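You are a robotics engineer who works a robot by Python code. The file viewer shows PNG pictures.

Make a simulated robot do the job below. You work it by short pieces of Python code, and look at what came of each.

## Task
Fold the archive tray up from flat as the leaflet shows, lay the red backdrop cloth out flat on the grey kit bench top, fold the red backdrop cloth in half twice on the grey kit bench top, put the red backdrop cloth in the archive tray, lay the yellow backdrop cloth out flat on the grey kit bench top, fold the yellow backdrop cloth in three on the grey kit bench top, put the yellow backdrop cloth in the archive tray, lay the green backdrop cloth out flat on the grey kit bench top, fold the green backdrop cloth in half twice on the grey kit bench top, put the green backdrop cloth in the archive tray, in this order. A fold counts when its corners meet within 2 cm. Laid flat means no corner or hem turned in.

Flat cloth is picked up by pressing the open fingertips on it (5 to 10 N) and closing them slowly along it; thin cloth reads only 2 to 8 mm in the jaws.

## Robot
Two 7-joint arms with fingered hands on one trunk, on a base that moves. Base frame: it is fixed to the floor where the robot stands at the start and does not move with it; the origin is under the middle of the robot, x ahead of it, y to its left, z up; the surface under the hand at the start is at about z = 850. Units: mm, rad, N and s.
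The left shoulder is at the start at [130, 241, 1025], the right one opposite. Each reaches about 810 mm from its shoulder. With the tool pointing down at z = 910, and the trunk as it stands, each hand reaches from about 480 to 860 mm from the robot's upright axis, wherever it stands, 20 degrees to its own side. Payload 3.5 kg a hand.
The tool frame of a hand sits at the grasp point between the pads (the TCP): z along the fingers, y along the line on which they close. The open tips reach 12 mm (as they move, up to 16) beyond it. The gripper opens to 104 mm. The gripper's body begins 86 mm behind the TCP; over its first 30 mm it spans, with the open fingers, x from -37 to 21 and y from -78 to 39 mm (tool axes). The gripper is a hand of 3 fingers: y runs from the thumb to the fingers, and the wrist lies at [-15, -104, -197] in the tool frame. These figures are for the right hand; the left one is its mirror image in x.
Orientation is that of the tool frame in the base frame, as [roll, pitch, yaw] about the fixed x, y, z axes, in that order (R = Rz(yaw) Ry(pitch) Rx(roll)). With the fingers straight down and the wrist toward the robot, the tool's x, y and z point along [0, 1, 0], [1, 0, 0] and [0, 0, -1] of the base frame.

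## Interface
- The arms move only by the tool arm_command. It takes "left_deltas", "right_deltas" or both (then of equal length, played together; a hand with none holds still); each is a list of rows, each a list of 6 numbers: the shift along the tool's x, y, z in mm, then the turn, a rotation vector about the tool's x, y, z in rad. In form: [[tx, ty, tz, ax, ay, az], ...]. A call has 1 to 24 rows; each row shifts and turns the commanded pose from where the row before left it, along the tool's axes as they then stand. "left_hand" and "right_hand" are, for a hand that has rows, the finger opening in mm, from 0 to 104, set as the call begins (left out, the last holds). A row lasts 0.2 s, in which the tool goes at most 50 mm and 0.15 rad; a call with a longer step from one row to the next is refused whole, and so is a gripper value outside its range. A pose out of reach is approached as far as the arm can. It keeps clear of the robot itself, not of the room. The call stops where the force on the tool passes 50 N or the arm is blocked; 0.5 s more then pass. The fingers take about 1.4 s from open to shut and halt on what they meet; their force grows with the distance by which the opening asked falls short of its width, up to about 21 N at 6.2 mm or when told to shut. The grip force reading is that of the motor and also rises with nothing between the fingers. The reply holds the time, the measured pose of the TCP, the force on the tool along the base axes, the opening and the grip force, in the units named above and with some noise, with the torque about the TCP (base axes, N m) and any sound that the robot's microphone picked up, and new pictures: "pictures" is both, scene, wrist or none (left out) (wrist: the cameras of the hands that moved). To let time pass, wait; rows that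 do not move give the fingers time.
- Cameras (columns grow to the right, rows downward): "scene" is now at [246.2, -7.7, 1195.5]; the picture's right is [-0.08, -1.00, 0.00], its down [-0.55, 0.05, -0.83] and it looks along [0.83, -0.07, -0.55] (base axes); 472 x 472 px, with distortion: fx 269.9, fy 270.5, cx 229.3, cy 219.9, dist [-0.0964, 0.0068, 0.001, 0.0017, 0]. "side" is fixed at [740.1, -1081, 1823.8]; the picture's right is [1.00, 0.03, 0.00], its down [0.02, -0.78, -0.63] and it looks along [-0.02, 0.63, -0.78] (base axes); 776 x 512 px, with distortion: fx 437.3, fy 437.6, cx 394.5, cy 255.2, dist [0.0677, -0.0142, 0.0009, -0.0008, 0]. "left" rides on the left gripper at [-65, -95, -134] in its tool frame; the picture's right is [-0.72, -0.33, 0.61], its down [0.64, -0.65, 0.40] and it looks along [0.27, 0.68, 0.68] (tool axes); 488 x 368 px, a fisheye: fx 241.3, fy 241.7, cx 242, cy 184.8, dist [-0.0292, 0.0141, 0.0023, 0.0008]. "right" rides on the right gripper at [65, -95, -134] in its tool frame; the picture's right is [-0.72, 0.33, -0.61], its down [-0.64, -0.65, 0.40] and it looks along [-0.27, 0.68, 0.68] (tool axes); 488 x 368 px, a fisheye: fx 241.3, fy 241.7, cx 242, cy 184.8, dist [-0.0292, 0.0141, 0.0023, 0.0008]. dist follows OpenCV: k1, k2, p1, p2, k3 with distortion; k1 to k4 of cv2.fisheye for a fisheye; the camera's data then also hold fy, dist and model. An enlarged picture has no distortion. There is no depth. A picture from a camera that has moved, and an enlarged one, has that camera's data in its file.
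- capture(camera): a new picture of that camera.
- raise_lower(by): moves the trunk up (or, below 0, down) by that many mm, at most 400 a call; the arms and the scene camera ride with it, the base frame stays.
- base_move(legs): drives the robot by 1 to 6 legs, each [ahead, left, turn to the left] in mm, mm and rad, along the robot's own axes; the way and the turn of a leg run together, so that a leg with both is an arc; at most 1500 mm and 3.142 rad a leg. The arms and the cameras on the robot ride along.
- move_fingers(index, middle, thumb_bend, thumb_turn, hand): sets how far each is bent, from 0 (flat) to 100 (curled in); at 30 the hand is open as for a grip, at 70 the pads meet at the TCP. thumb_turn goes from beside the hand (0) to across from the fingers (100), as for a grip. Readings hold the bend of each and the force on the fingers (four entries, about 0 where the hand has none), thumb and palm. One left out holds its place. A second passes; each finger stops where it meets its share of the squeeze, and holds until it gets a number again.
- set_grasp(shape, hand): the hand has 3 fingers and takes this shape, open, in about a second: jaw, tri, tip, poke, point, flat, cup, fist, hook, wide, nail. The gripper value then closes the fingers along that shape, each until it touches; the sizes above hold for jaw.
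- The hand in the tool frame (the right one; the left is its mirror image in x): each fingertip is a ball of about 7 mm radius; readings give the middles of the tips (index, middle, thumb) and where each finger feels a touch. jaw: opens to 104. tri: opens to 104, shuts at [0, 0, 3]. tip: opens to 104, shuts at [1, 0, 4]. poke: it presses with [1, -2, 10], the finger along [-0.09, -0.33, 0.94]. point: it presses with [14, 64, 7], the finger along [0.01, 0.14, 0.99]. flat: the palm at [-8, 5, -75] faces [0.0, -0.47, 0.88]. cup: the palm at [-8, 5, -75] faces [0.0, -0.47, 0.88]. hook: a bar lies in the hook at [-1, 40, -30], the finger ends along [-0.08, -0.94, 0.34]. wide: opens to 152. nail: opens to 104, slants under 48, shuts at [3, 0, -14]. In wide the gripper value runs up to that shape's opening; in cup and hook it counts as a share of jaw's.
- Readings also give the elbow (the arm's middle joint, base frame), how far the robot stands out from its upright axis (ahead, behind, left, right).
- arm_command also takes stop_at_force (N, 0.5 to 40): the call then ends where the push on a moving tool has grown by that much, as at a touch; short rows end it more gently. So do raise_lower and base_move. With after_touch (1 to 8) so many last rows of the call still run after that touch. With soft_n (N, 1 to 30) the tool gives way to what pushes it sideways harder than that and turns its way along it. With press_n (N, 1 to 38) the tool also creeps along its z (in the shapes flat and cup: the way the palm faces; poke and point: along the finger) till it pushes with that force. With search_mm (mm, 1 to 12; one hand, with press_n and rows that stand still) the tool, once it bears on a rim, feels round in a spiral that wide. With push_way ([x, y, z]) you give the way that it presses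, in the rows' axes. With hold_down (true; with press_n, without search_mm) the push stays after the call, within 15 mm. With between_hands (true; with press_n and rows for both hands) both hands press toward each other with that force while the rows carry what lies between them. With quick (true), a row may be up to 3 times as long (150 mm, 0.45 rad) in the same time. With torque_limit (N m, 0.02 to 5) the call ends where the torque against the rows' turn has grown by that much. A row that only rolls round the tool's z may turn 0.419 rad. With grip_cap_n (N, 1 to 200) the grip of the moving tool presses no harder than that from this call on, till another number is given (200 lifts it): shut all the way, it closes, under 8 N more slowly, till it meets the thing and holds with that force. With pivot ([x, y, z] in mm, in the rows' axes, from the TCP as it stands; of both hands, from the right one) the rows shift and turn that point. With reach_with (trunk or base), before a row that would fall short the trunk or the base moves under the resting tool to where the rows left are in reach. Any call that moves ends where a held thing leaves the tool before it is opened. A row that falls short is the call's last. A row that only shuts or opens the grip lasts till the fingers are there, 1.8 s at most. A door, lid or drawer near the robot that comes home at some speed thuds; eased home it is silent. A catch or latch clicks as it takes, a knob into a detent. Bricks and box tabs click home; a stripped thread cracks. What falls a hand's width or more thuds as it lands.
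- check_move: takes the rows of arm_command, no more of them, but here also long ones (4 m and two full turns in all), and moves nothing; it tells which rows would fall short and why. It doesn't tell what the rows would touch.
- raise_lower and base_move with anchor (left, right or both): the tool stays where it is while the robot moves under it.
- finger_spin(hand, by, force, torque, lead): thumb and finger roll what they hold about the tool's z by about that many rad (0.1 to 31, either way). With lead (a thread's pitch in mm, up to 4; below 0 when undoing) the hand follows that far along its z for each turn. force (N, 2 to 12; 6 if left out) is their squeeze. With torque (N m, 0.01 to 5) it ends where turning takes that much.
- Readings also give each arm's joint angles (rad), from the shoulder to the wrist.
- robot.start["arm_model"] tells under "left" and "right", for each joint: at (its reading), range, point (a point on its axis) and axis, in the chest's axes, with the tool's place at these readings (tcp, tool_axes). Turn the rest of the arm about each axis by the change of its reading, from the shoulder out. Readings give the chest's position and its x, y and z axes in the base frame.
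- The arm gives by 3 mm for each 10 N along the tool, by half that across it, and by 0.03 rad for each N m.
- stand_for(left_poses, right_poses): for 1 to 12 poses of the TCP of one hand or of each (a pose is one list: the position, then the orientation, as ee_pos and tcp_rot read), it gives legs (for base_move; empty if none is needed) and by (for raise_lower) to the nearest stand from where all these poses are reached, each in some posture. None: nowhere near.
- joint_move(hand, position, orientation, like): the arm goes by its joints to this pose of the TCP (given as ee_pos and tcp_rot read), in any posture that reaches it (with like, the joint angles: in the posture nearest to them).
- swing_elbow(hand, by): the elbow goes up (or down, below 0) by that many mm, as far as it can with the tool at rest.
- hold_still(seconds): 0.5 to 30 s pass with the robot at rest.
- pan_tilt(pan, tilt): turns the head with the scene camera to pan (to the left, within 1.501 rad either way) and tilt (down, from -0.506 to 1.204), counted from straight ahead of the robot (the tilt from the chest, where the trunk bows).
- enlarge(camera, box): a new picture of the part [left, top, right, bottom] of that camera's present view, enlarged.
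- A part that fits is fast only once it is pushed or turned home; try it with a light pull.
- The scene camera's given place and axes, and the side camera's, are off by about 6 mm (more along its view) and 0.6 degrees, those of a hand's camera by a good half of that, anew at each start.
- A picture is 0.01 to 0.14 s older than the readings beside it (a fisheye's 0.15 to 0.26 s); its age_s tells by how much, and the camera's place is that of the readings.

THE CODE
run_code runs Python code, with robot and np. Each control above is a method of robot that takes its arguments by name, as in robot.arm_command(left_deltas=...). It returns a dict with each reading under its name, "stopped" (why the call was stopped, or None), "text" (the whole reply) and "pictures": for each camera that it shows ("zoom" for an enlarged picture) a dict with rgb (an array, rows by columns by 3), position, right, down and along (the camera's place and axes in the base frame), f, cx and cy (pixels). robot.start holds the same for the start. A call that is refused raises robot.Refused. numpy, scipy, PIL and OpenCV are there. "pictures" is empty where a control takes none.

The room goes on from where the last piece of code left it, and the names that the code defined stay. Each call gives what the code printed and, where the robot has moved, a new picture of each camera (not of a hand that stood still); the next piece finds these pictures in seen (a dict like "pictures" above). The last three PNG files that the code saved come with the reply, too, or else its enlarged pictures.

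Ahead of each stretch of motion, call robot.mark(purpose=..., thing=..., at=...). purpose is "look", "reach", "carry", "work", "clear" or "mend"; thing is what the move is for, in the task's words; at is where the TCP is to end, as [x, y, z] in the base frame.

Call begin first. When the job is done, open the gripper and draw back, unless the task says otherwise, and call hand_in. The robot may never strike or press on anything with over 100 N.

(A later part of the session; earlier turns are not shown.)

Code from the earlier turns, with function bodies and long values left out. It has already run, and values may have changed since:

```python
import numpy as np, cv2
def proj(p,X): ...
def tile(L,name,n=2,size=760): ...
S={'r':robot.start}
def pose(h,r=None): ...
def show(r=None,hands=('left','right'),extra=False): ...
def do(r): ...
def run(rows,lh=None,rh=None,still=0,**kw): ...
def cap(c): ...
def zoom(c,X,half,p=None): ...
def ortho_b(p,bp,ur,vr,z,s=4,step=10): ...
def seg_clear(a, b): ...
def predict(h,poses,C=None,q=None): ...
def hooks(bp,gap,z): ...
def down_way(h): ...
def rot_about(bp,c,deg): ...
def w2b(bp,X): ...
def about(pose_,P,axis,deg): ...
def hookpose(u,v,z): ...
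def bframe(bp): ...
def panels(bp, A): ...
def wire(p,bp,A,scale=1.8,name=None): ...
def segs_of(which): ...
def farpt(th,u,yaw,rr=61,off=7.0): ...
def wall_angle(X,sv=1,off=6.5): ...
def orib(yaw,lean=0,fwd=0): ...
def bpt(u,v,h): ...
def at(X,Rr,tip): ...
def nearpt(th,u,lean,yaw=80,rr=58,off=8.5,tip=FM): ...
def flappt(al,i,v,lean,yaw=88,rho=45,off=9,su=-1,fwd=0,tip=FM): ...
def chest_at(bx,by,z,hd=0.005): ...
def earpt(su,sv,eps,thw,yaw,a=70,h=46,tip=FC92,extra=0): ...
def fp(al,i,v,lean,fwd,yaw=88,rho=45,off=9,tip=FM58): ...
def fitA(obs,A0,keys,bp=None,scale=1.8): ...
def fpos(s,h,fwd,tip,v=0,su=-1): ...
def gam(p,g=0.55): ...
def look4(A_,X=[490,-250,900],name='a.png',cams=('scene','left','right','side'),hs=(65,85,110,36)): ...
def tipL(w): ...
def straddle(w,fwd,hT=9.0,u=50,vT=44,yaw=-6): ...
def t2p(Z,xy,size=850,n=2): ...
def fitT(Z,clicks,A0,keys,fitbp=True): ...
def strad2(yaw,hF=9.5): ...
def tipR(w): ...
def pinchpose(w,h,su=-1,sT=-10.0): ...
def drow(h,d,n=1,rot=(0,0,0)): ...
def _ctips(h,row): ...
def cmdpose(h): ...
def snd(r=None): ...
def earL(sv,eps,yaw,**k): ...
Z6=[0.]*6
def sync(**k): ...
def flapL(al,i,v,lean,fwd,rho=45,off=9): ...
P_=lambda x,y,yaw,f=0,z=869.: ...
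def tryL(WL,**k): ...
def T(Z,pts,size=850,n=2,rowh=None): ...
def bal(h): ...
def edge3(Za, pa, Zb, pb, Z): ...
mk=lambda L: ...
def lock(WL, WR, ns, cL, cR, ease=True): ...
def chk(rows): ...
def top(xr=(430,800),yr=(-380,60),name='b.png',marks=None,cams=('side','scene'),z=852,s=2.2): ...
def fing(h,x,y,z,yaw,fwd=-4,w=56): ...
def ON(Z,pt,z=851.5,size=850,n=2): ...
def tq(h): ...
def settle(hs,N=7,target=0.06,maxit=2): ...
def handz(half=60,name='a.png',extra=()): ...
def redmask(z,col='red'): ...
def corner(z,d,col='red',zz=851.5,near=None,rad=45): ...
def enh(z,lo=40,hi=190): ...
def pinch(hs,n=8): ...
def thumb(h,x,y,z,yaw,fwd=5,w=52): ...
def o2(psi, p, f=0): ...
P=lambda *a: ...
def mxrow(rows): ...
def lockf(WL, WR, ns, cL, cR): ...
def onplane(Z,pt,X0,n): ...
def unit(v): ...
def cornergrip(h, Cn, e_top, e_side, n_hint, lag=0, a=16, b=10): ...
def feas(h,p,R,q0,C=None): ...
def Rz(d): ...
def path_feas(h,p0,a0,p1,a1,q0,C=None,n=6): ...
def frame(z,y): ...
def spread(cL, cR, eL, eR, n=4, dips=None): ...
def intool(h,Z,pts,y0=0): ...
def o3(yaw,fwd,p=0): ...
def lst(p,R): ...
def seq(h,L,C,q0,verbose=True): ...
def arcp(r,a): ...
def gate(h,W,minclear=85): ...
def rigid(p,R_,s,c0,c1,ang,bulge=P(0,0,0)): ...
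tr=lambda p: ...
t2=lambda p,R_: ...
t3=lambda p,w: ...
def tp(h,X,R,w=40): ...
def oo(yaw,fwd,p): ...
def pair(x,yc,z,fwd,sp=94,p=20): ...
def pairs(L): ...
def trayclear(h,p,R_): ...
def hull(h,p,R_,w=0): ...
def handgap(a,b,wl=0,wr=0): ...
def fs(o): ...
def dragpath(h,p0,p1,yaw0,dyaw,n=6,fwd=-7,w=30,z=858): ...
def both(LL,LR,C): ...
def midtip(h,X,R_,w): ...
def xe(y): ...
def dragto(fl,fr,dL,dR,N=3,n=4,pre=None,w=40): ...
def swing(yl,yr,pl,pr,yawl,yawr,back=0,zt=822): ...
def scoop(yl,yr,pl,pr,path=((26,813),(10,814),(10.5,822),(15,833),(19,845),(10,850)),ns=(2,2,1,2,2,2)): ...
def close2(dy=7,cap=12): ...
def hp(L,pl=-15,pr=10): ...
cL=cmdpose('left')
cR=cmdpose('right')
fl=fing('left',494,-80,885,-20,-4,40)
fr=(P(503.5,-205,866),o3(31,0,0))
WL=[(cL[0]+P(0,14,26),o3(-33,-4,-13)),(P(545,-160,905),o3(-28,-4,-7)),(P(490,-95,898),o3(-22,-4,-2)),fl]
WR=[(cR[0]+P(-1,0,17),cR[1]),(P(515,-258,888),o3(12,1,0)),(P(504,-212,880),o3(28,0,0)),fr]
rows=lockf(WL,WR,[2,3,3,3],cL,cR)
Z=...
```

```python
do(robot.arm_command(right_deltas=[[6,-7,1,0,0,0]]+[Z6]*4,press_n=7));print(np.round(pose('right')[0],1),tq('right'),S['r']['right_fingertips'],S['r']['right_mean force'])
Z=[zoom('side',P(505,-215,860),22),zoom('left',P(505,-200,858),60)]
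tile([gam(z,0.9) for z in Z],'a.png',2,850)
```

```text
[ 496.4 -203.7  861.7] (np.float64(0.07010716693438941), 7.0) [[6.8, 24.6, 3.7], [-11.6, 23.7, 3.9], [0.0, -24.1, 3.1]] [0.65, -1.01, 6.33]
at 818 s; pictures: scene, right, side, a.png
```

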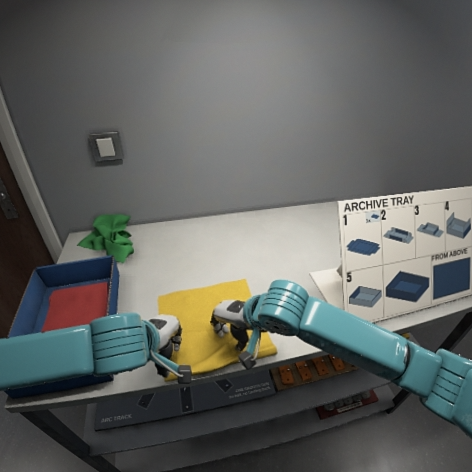

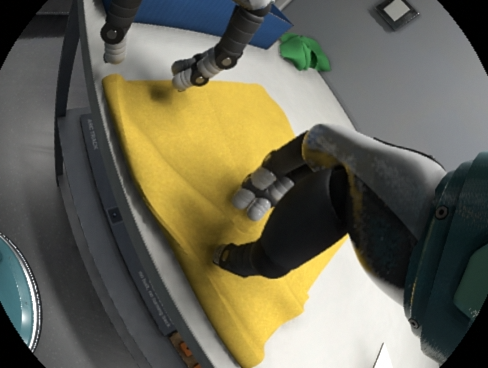

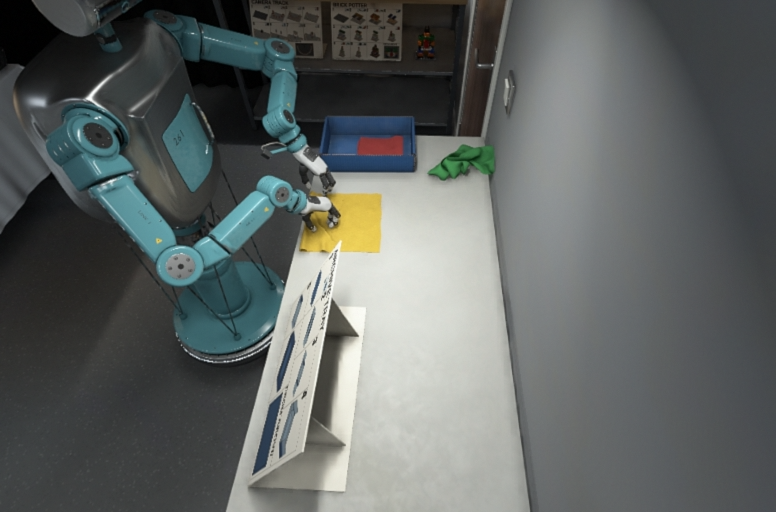

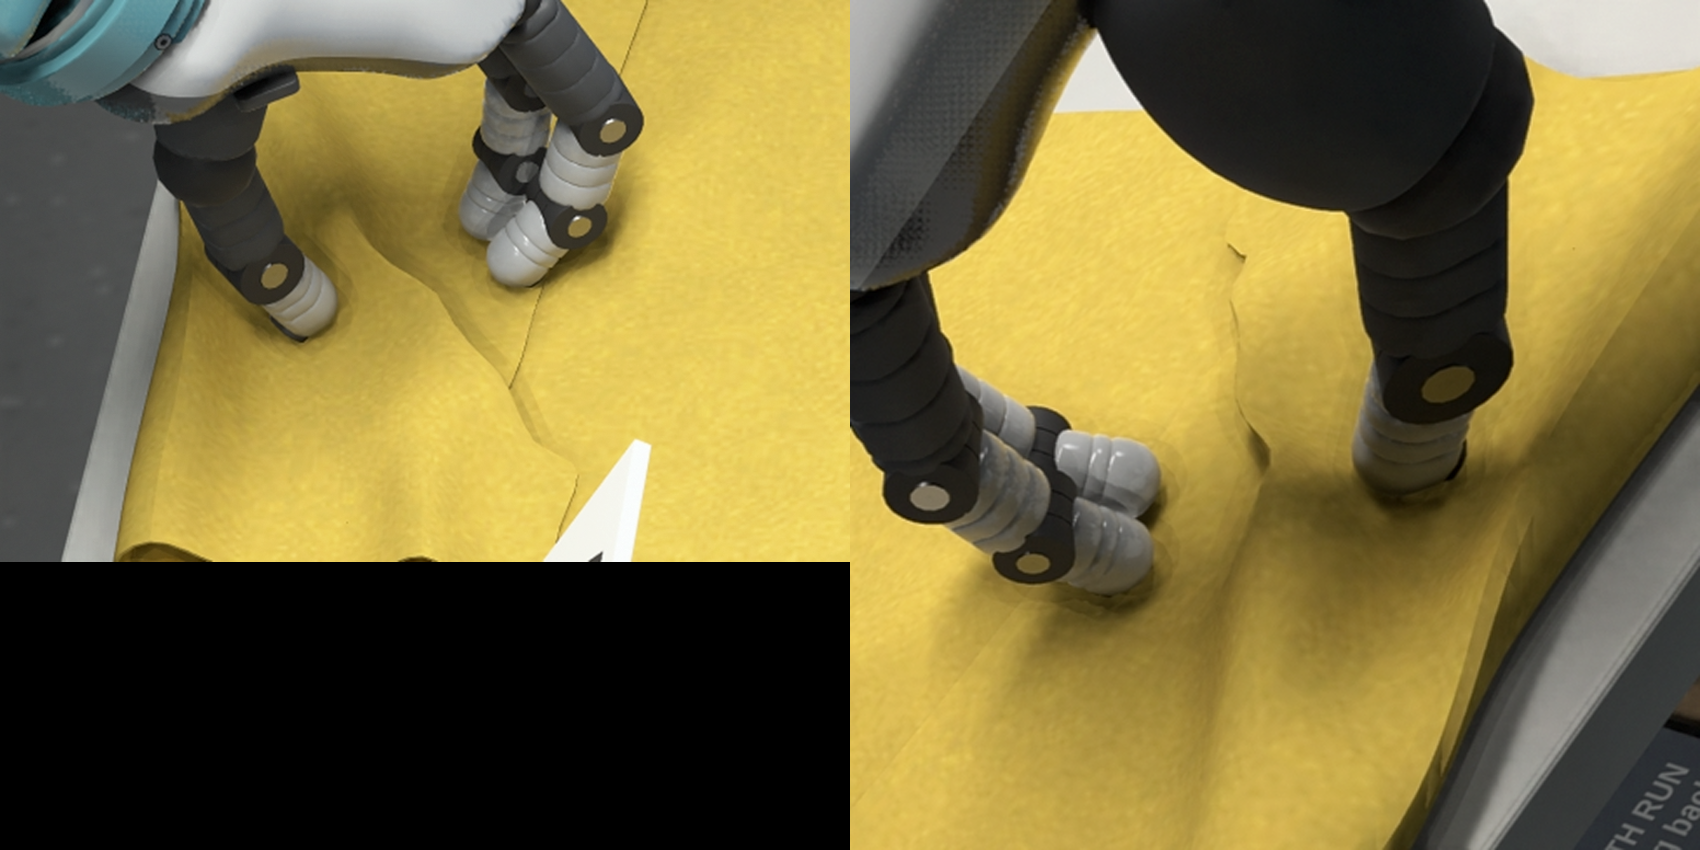

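```python
do(robot.arm_command(right_deltas=[[0,6,0,0.006,0,0],Z6,Z6],right_hand=46,press_n=7));print(np.round(pose('right')[0],1),tq('right'),S['r']['right_fingertips'],S['r']['right_mean force'])
Z=[zoom('side',P(505,-215,860),26),zoom('left',P(505,-200,858),70)]
tile([gam(z,0.9) for z in Z],'a.png',2,850)
ZZ=top((390,700),(-340,-20),s=2.6)
```

```text
[ 500.9 -201.6  861.9] (np.float64(0.04633558138705667), 7.0) [[5.9, 30.0, 4.2], [-11.0, 32.3, 3.4], [-0.2, -29.2, 3.1]] [0.15, -0.67, 7.94]
at 819 s; pictures: scene, right, side, a.png, b.png
```

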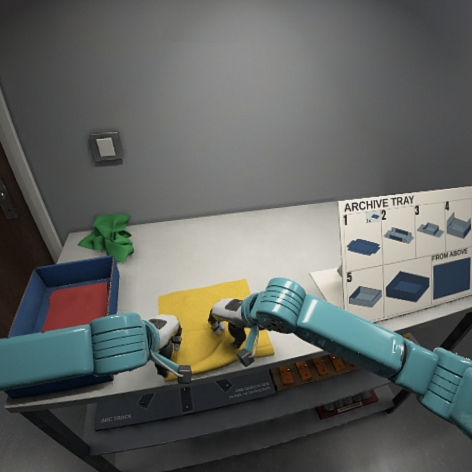

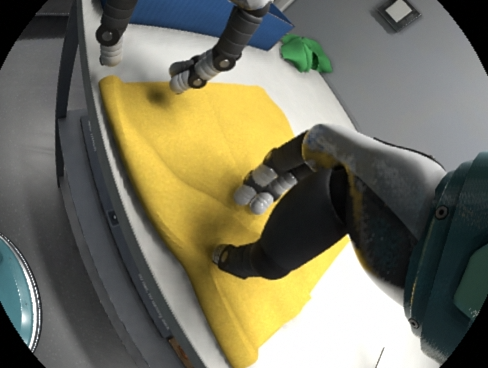

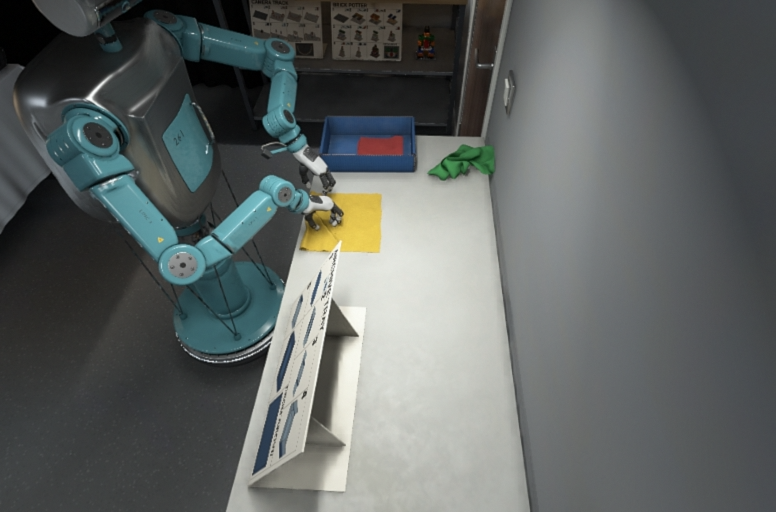

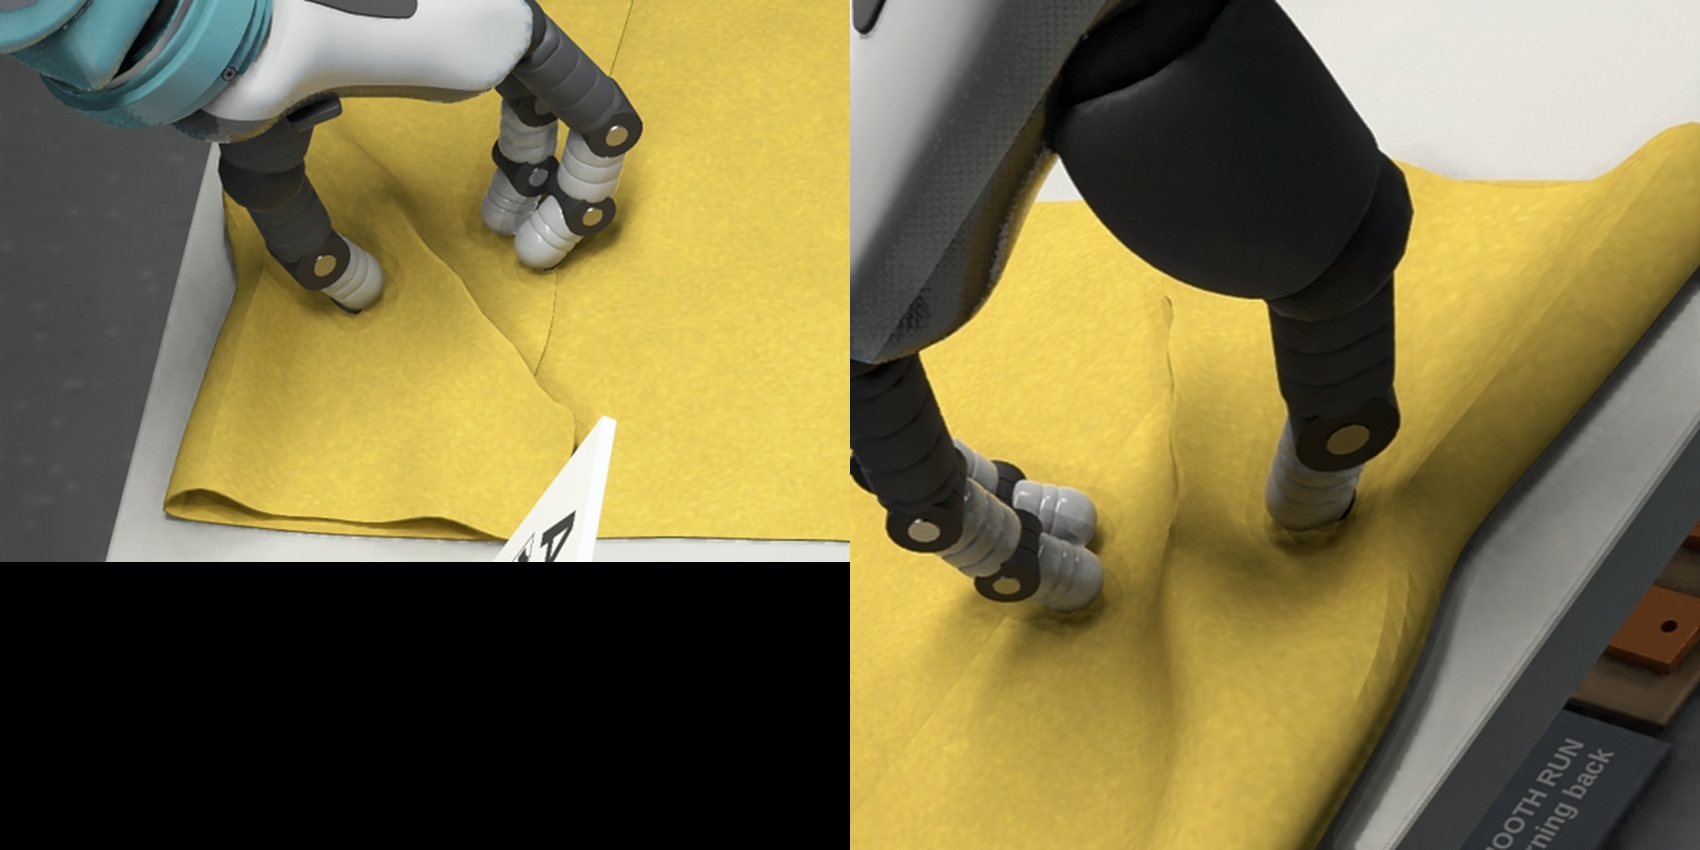

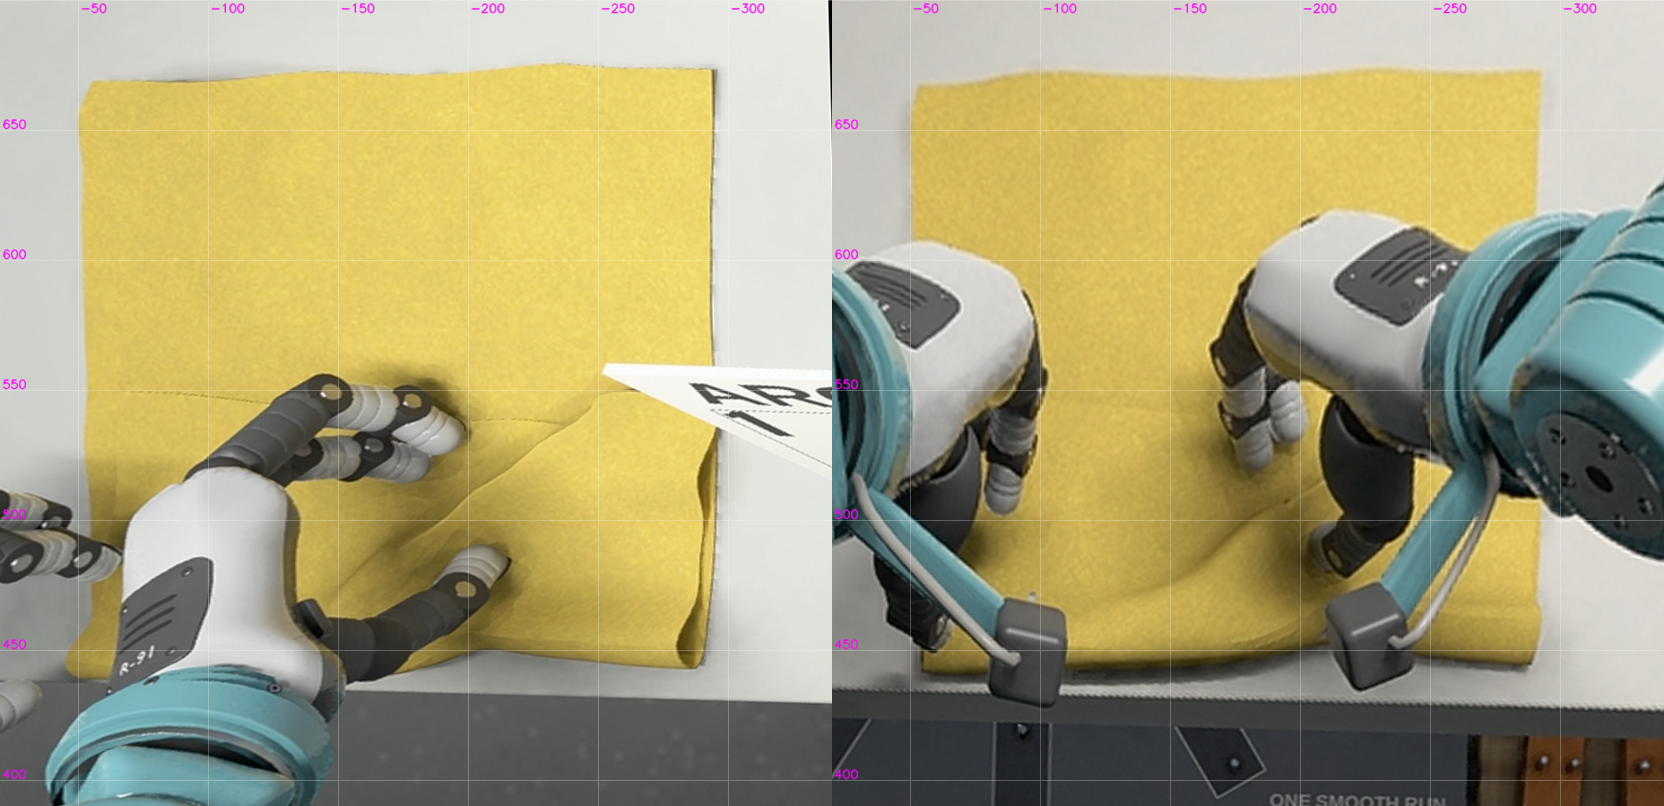

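```python
Z=[zoom('side',P(525,-235,855),14),zoom('left',P(520,-230,855),26),zoom('right',P(495,-180,855),45),zoom('scene',P(490,-170,855),40)]
def enh(z):
    a=z['rgb'].astype(float);g=a[...,:2].mean(2);m=(a[...,0]-a[...,2]>50)
    lo,hi=np.percentile(g[m],[1,99.5]);return np.repeat(np.clip((g-lo)/(hi-lo)*235+10,0,255)[...,None],3,2).astype(np.uint8)
tile([enh(z) for z in Z],'a.png',2,850)
```

```text
at 819 s; pictures: a.png
```

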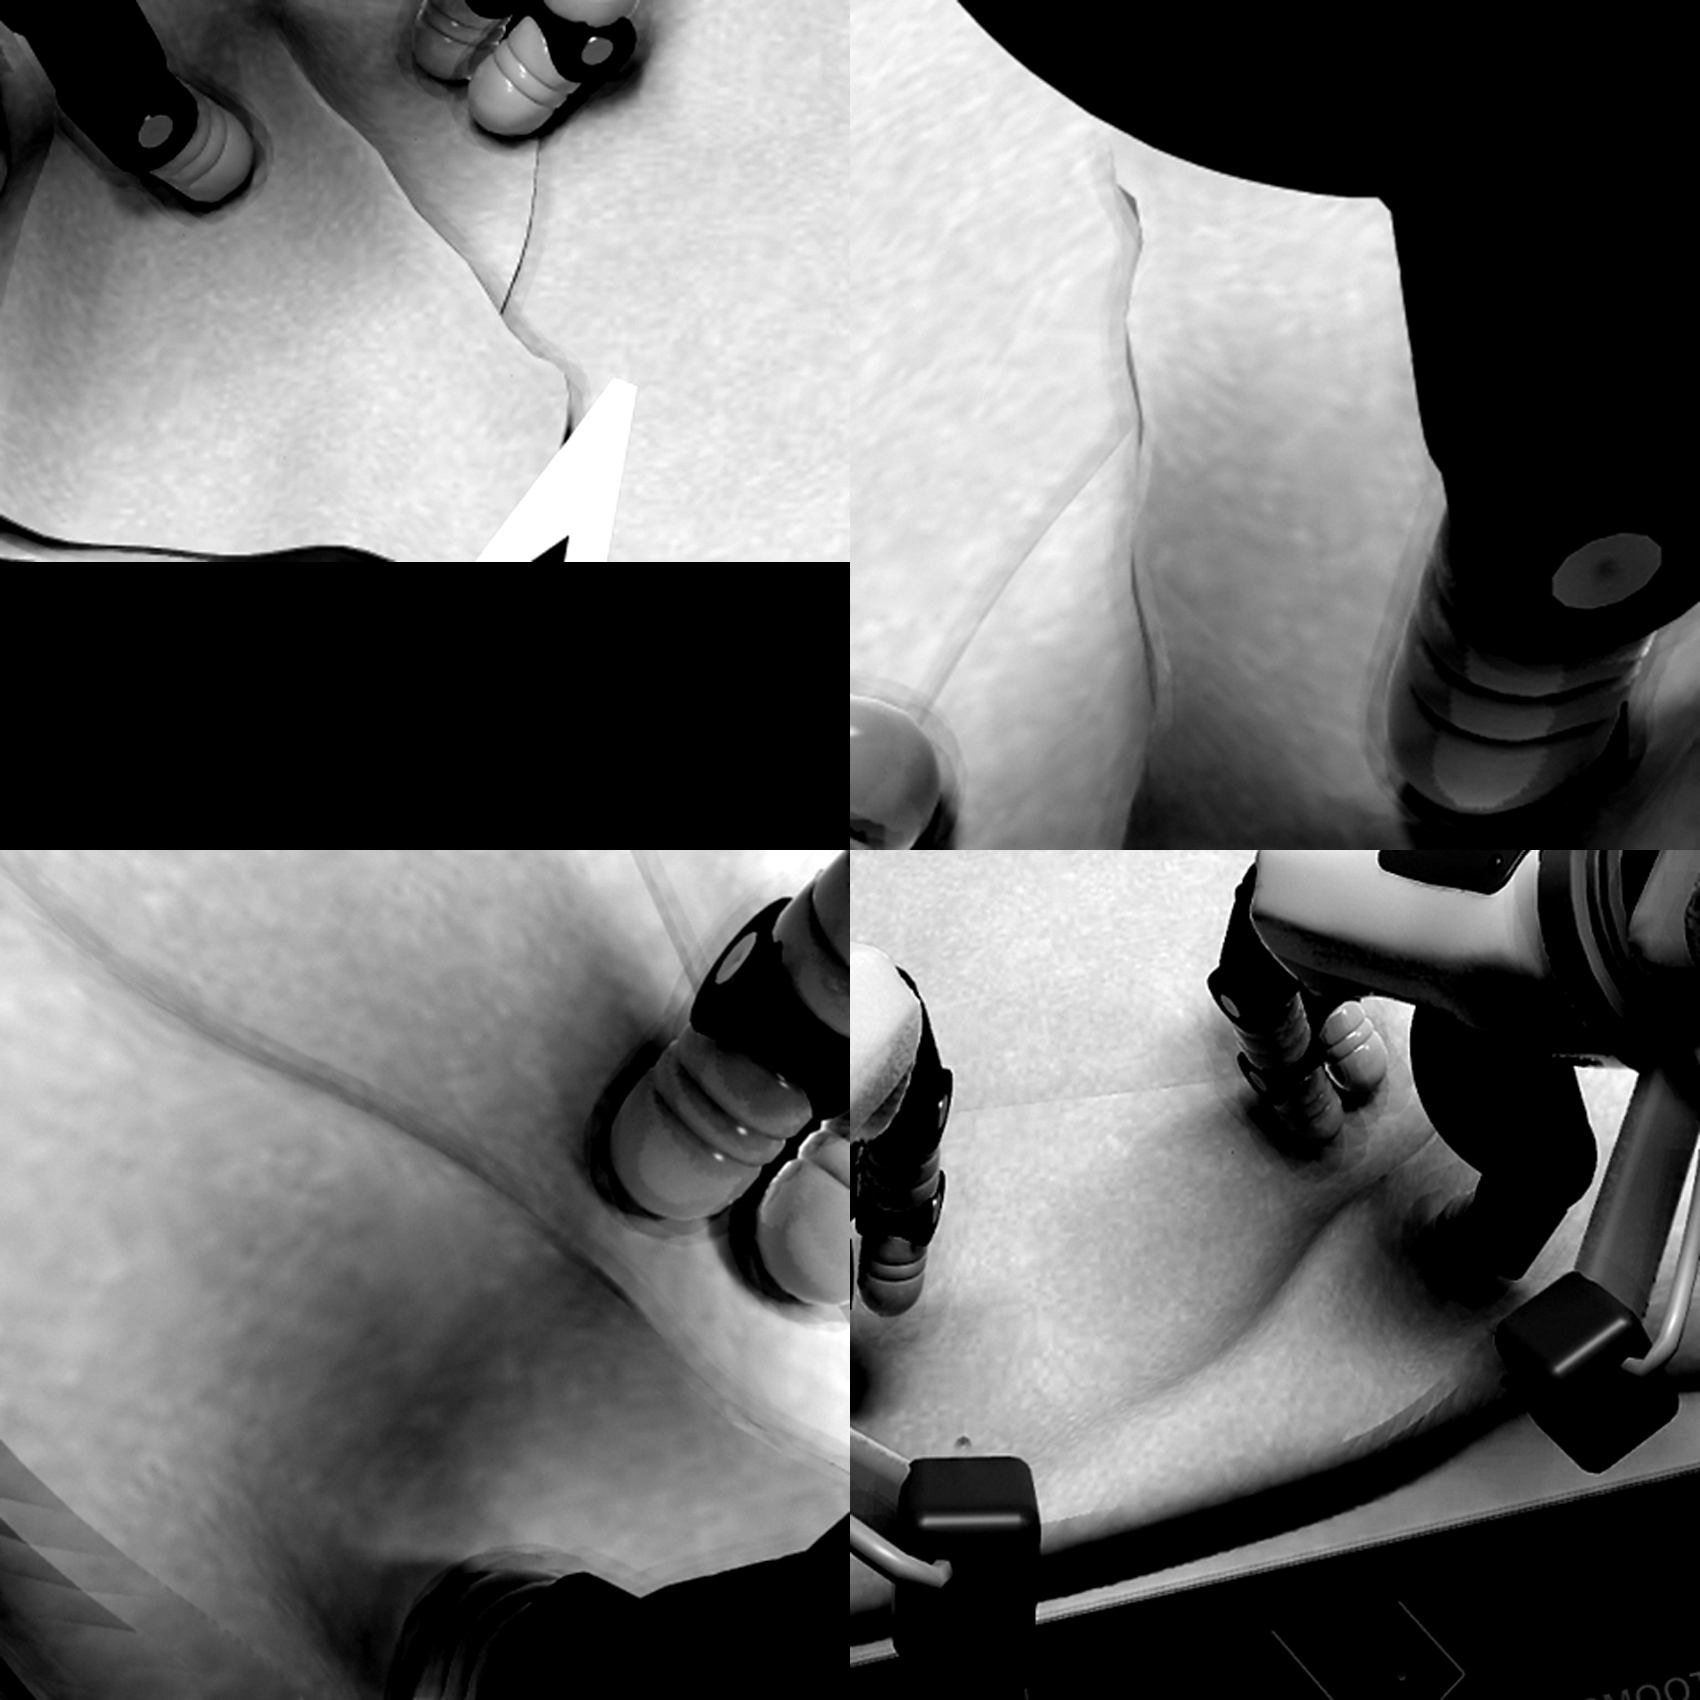

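```python
r_=robot.capture(camera='side');print([k for k in r_ if k!='pictures']);print(r_['text'][:600])
p,Rr=pose('right')
tips=[p+Rr@np.array(t) for t in S['r']['right_fingertips']];print(np.round(tips,1))
Z=[zoom('side',P(505,-205,858),14),zoom('left',P(505,-205,858),36)]
ims=[]
for z in Z:
    im=np.ascontiguousarray(z['rgb'].copy())
    for uv in proj(z,tips): cv2.circle(im,(int(uv[0]),int(uv[1])),4,(255,0,0),-1)
    ims.append(im)
tile(ims,'a.png',2,850)
```

```text
['stopped', 'text', 'taken']
taken
[[ 523.5 -181.   857.7]
 [ 534.2 -194.3  858.6]
 [ 476.  -216.9  858.8]]
at 819 s; pictures: a.png
```

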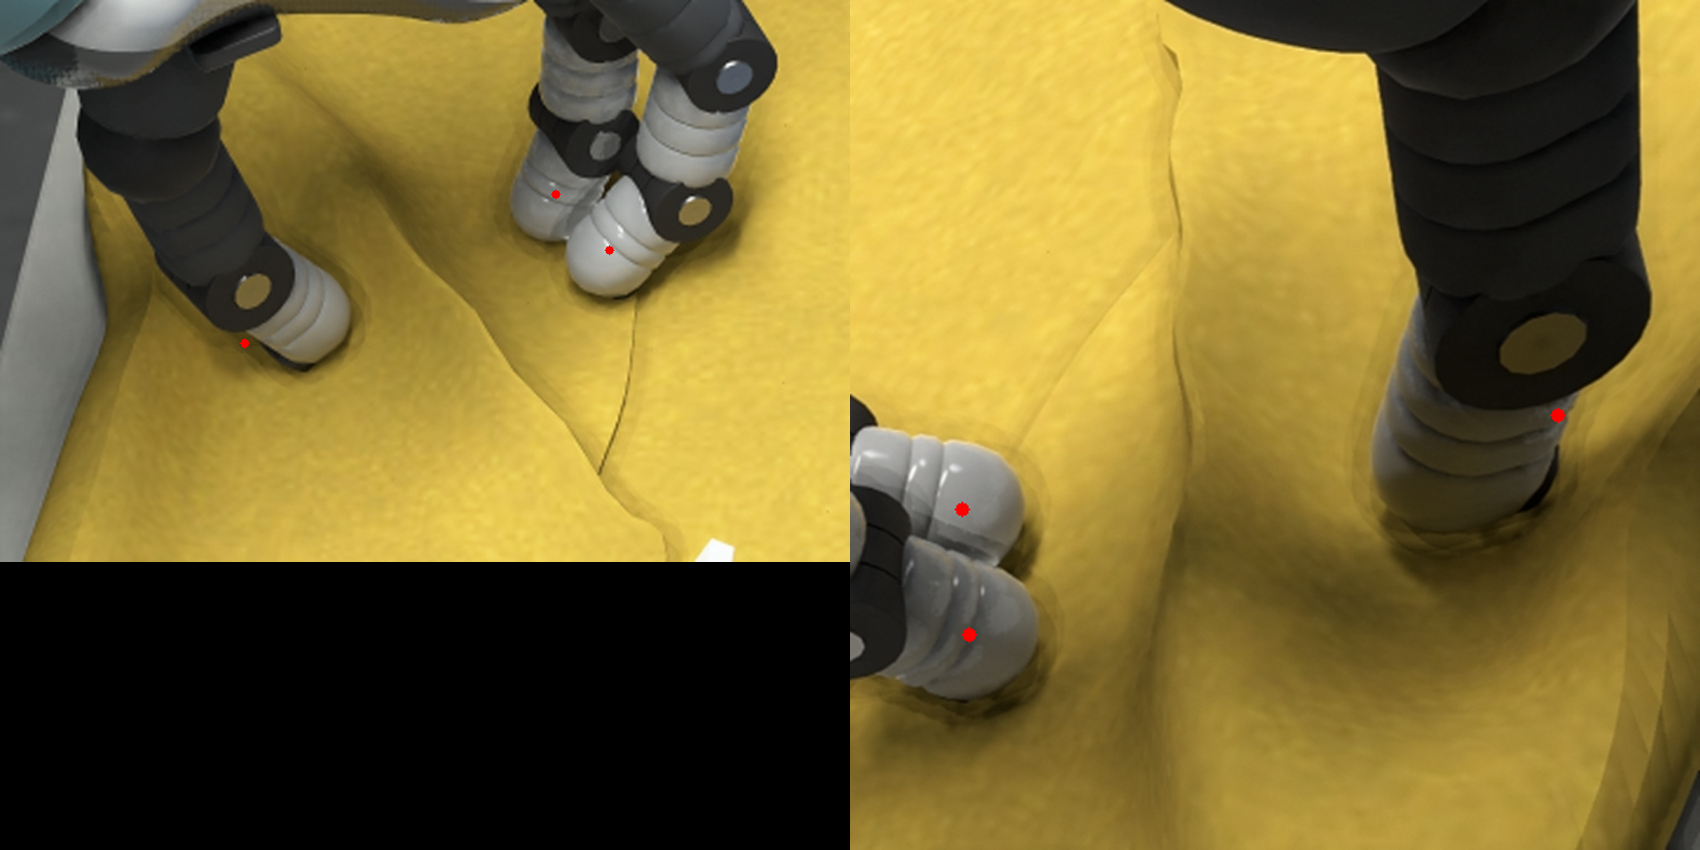

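```python
do(robot.arm_command(right_deltas=[[0,4,0,0,0,0],[0,4,0,0,0,0]]+[Z6]*4,right_hand=62,press_n=6,grip_cap_n=200));print(np.round(pose('right')[0],1),tq('right'),S['r']['right_fingertips'],S['r']['right_mean force'])
Z=[zoom('side',P(505,-215,860),26),zoom('left',P(505,-200,858),70)]
tile([gam(z,0.9) for z in Z],'a.png',2,850)
ZZ=top((390,700),(-340,-20),s=2.6)
```

```text
[ 508.8 -195.3  862.6] (np.float64(-0.17492730436146547), 5.9) [[4.7, 28.0, 3.9], [-11.5, 30.4, 3.2], [1.4, -23.5, 1.8]] [-0.26, -0.32, 6.69]
at 822 s; pictures: scene, right, side, a.png, b.png
```

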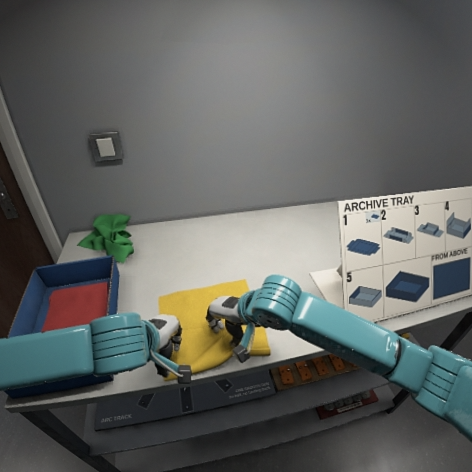

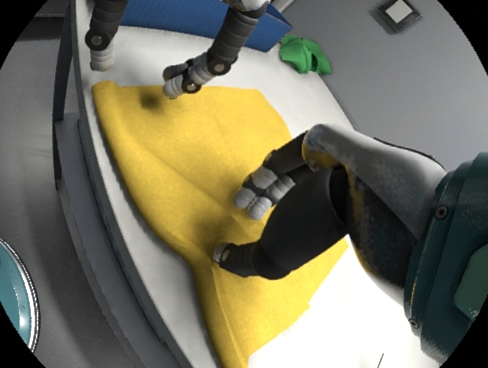

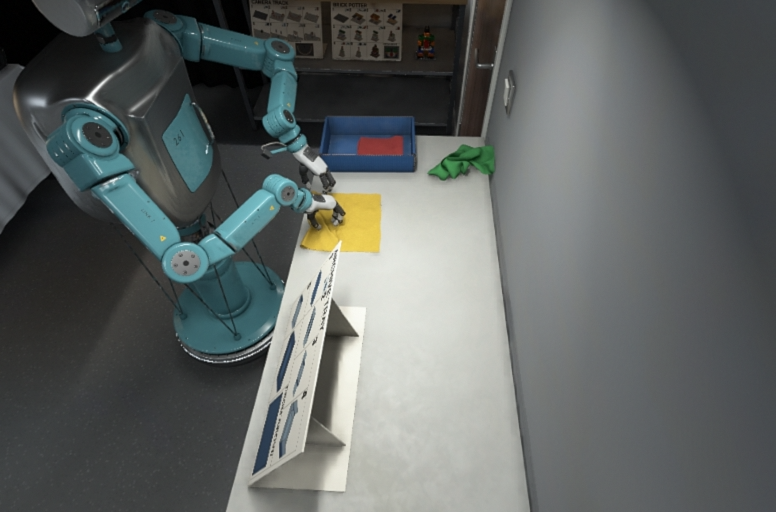

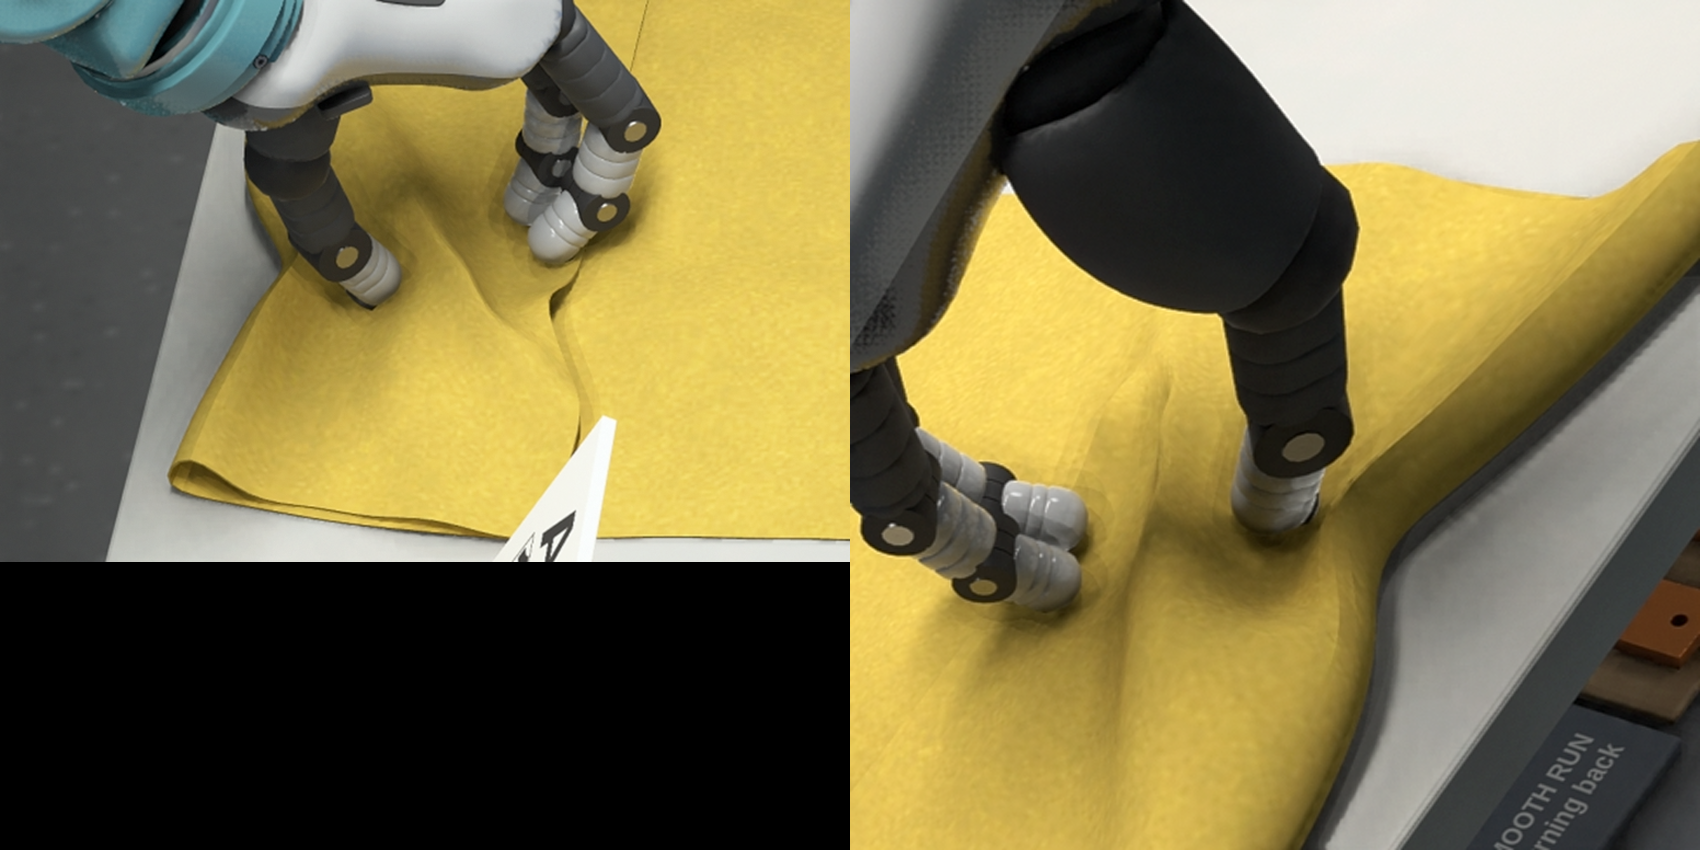

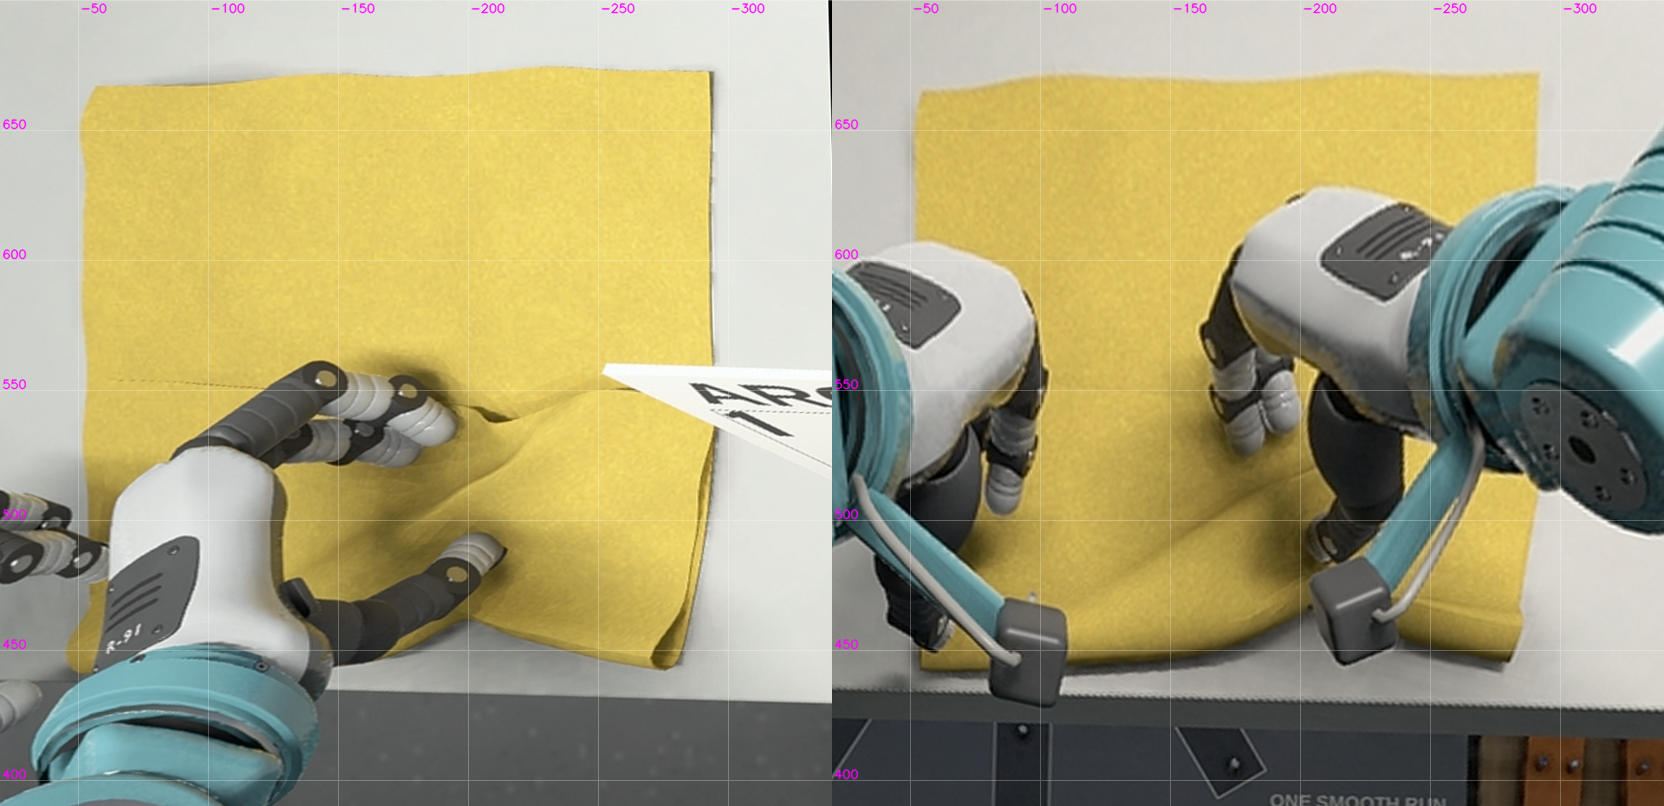

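```python
do(robot.arm_command(right_deltas=[[0,0,-0.5,-0.06,0,0],[0,0,-0.8,-0.06,0,0],Z6],right_hand=34,press_n=5));print(np.round(pose('right')[0],1),tq('right'),S['r']['right_fingertips'])
d=P(-20,-12,0)
do(robot.arm_command(right_deltas=drow('right',d,6)+[Z6],press_n=5));print(np.round(pose('right')[0],1),tq('right'),S['r']['right_fingertips'],S['r']['right_contact_force'])
Z=[zoom('side',P(505,-215,860),26),zoom('left',P(505,-200,858),70)]
tile([gam(z,0.9) for z in Z],'a.png',2,850)
ZZ=top((390,700),(-340,-20),s=2.6)
```

```text
[ 507.7 -194.5  865.4] (np.float64(0.11507503697765448), 3.6) [[6.1, 24.0, 4.3], [-10.9, 23.4, 3.4], [0.9, -25.5, 3.4]]
[ 489.4 -208.1  865.2] (np.float64(0.1132833522723276), 6.0) [[6.1, 24.0, 4.3], [-10.9, 23.4, 3.4], [0.0, -22.4, 2.8]] [1.3, 1.0, 6.0]
at 825 s; pictures: scene, right, side, a.png, b.png
```

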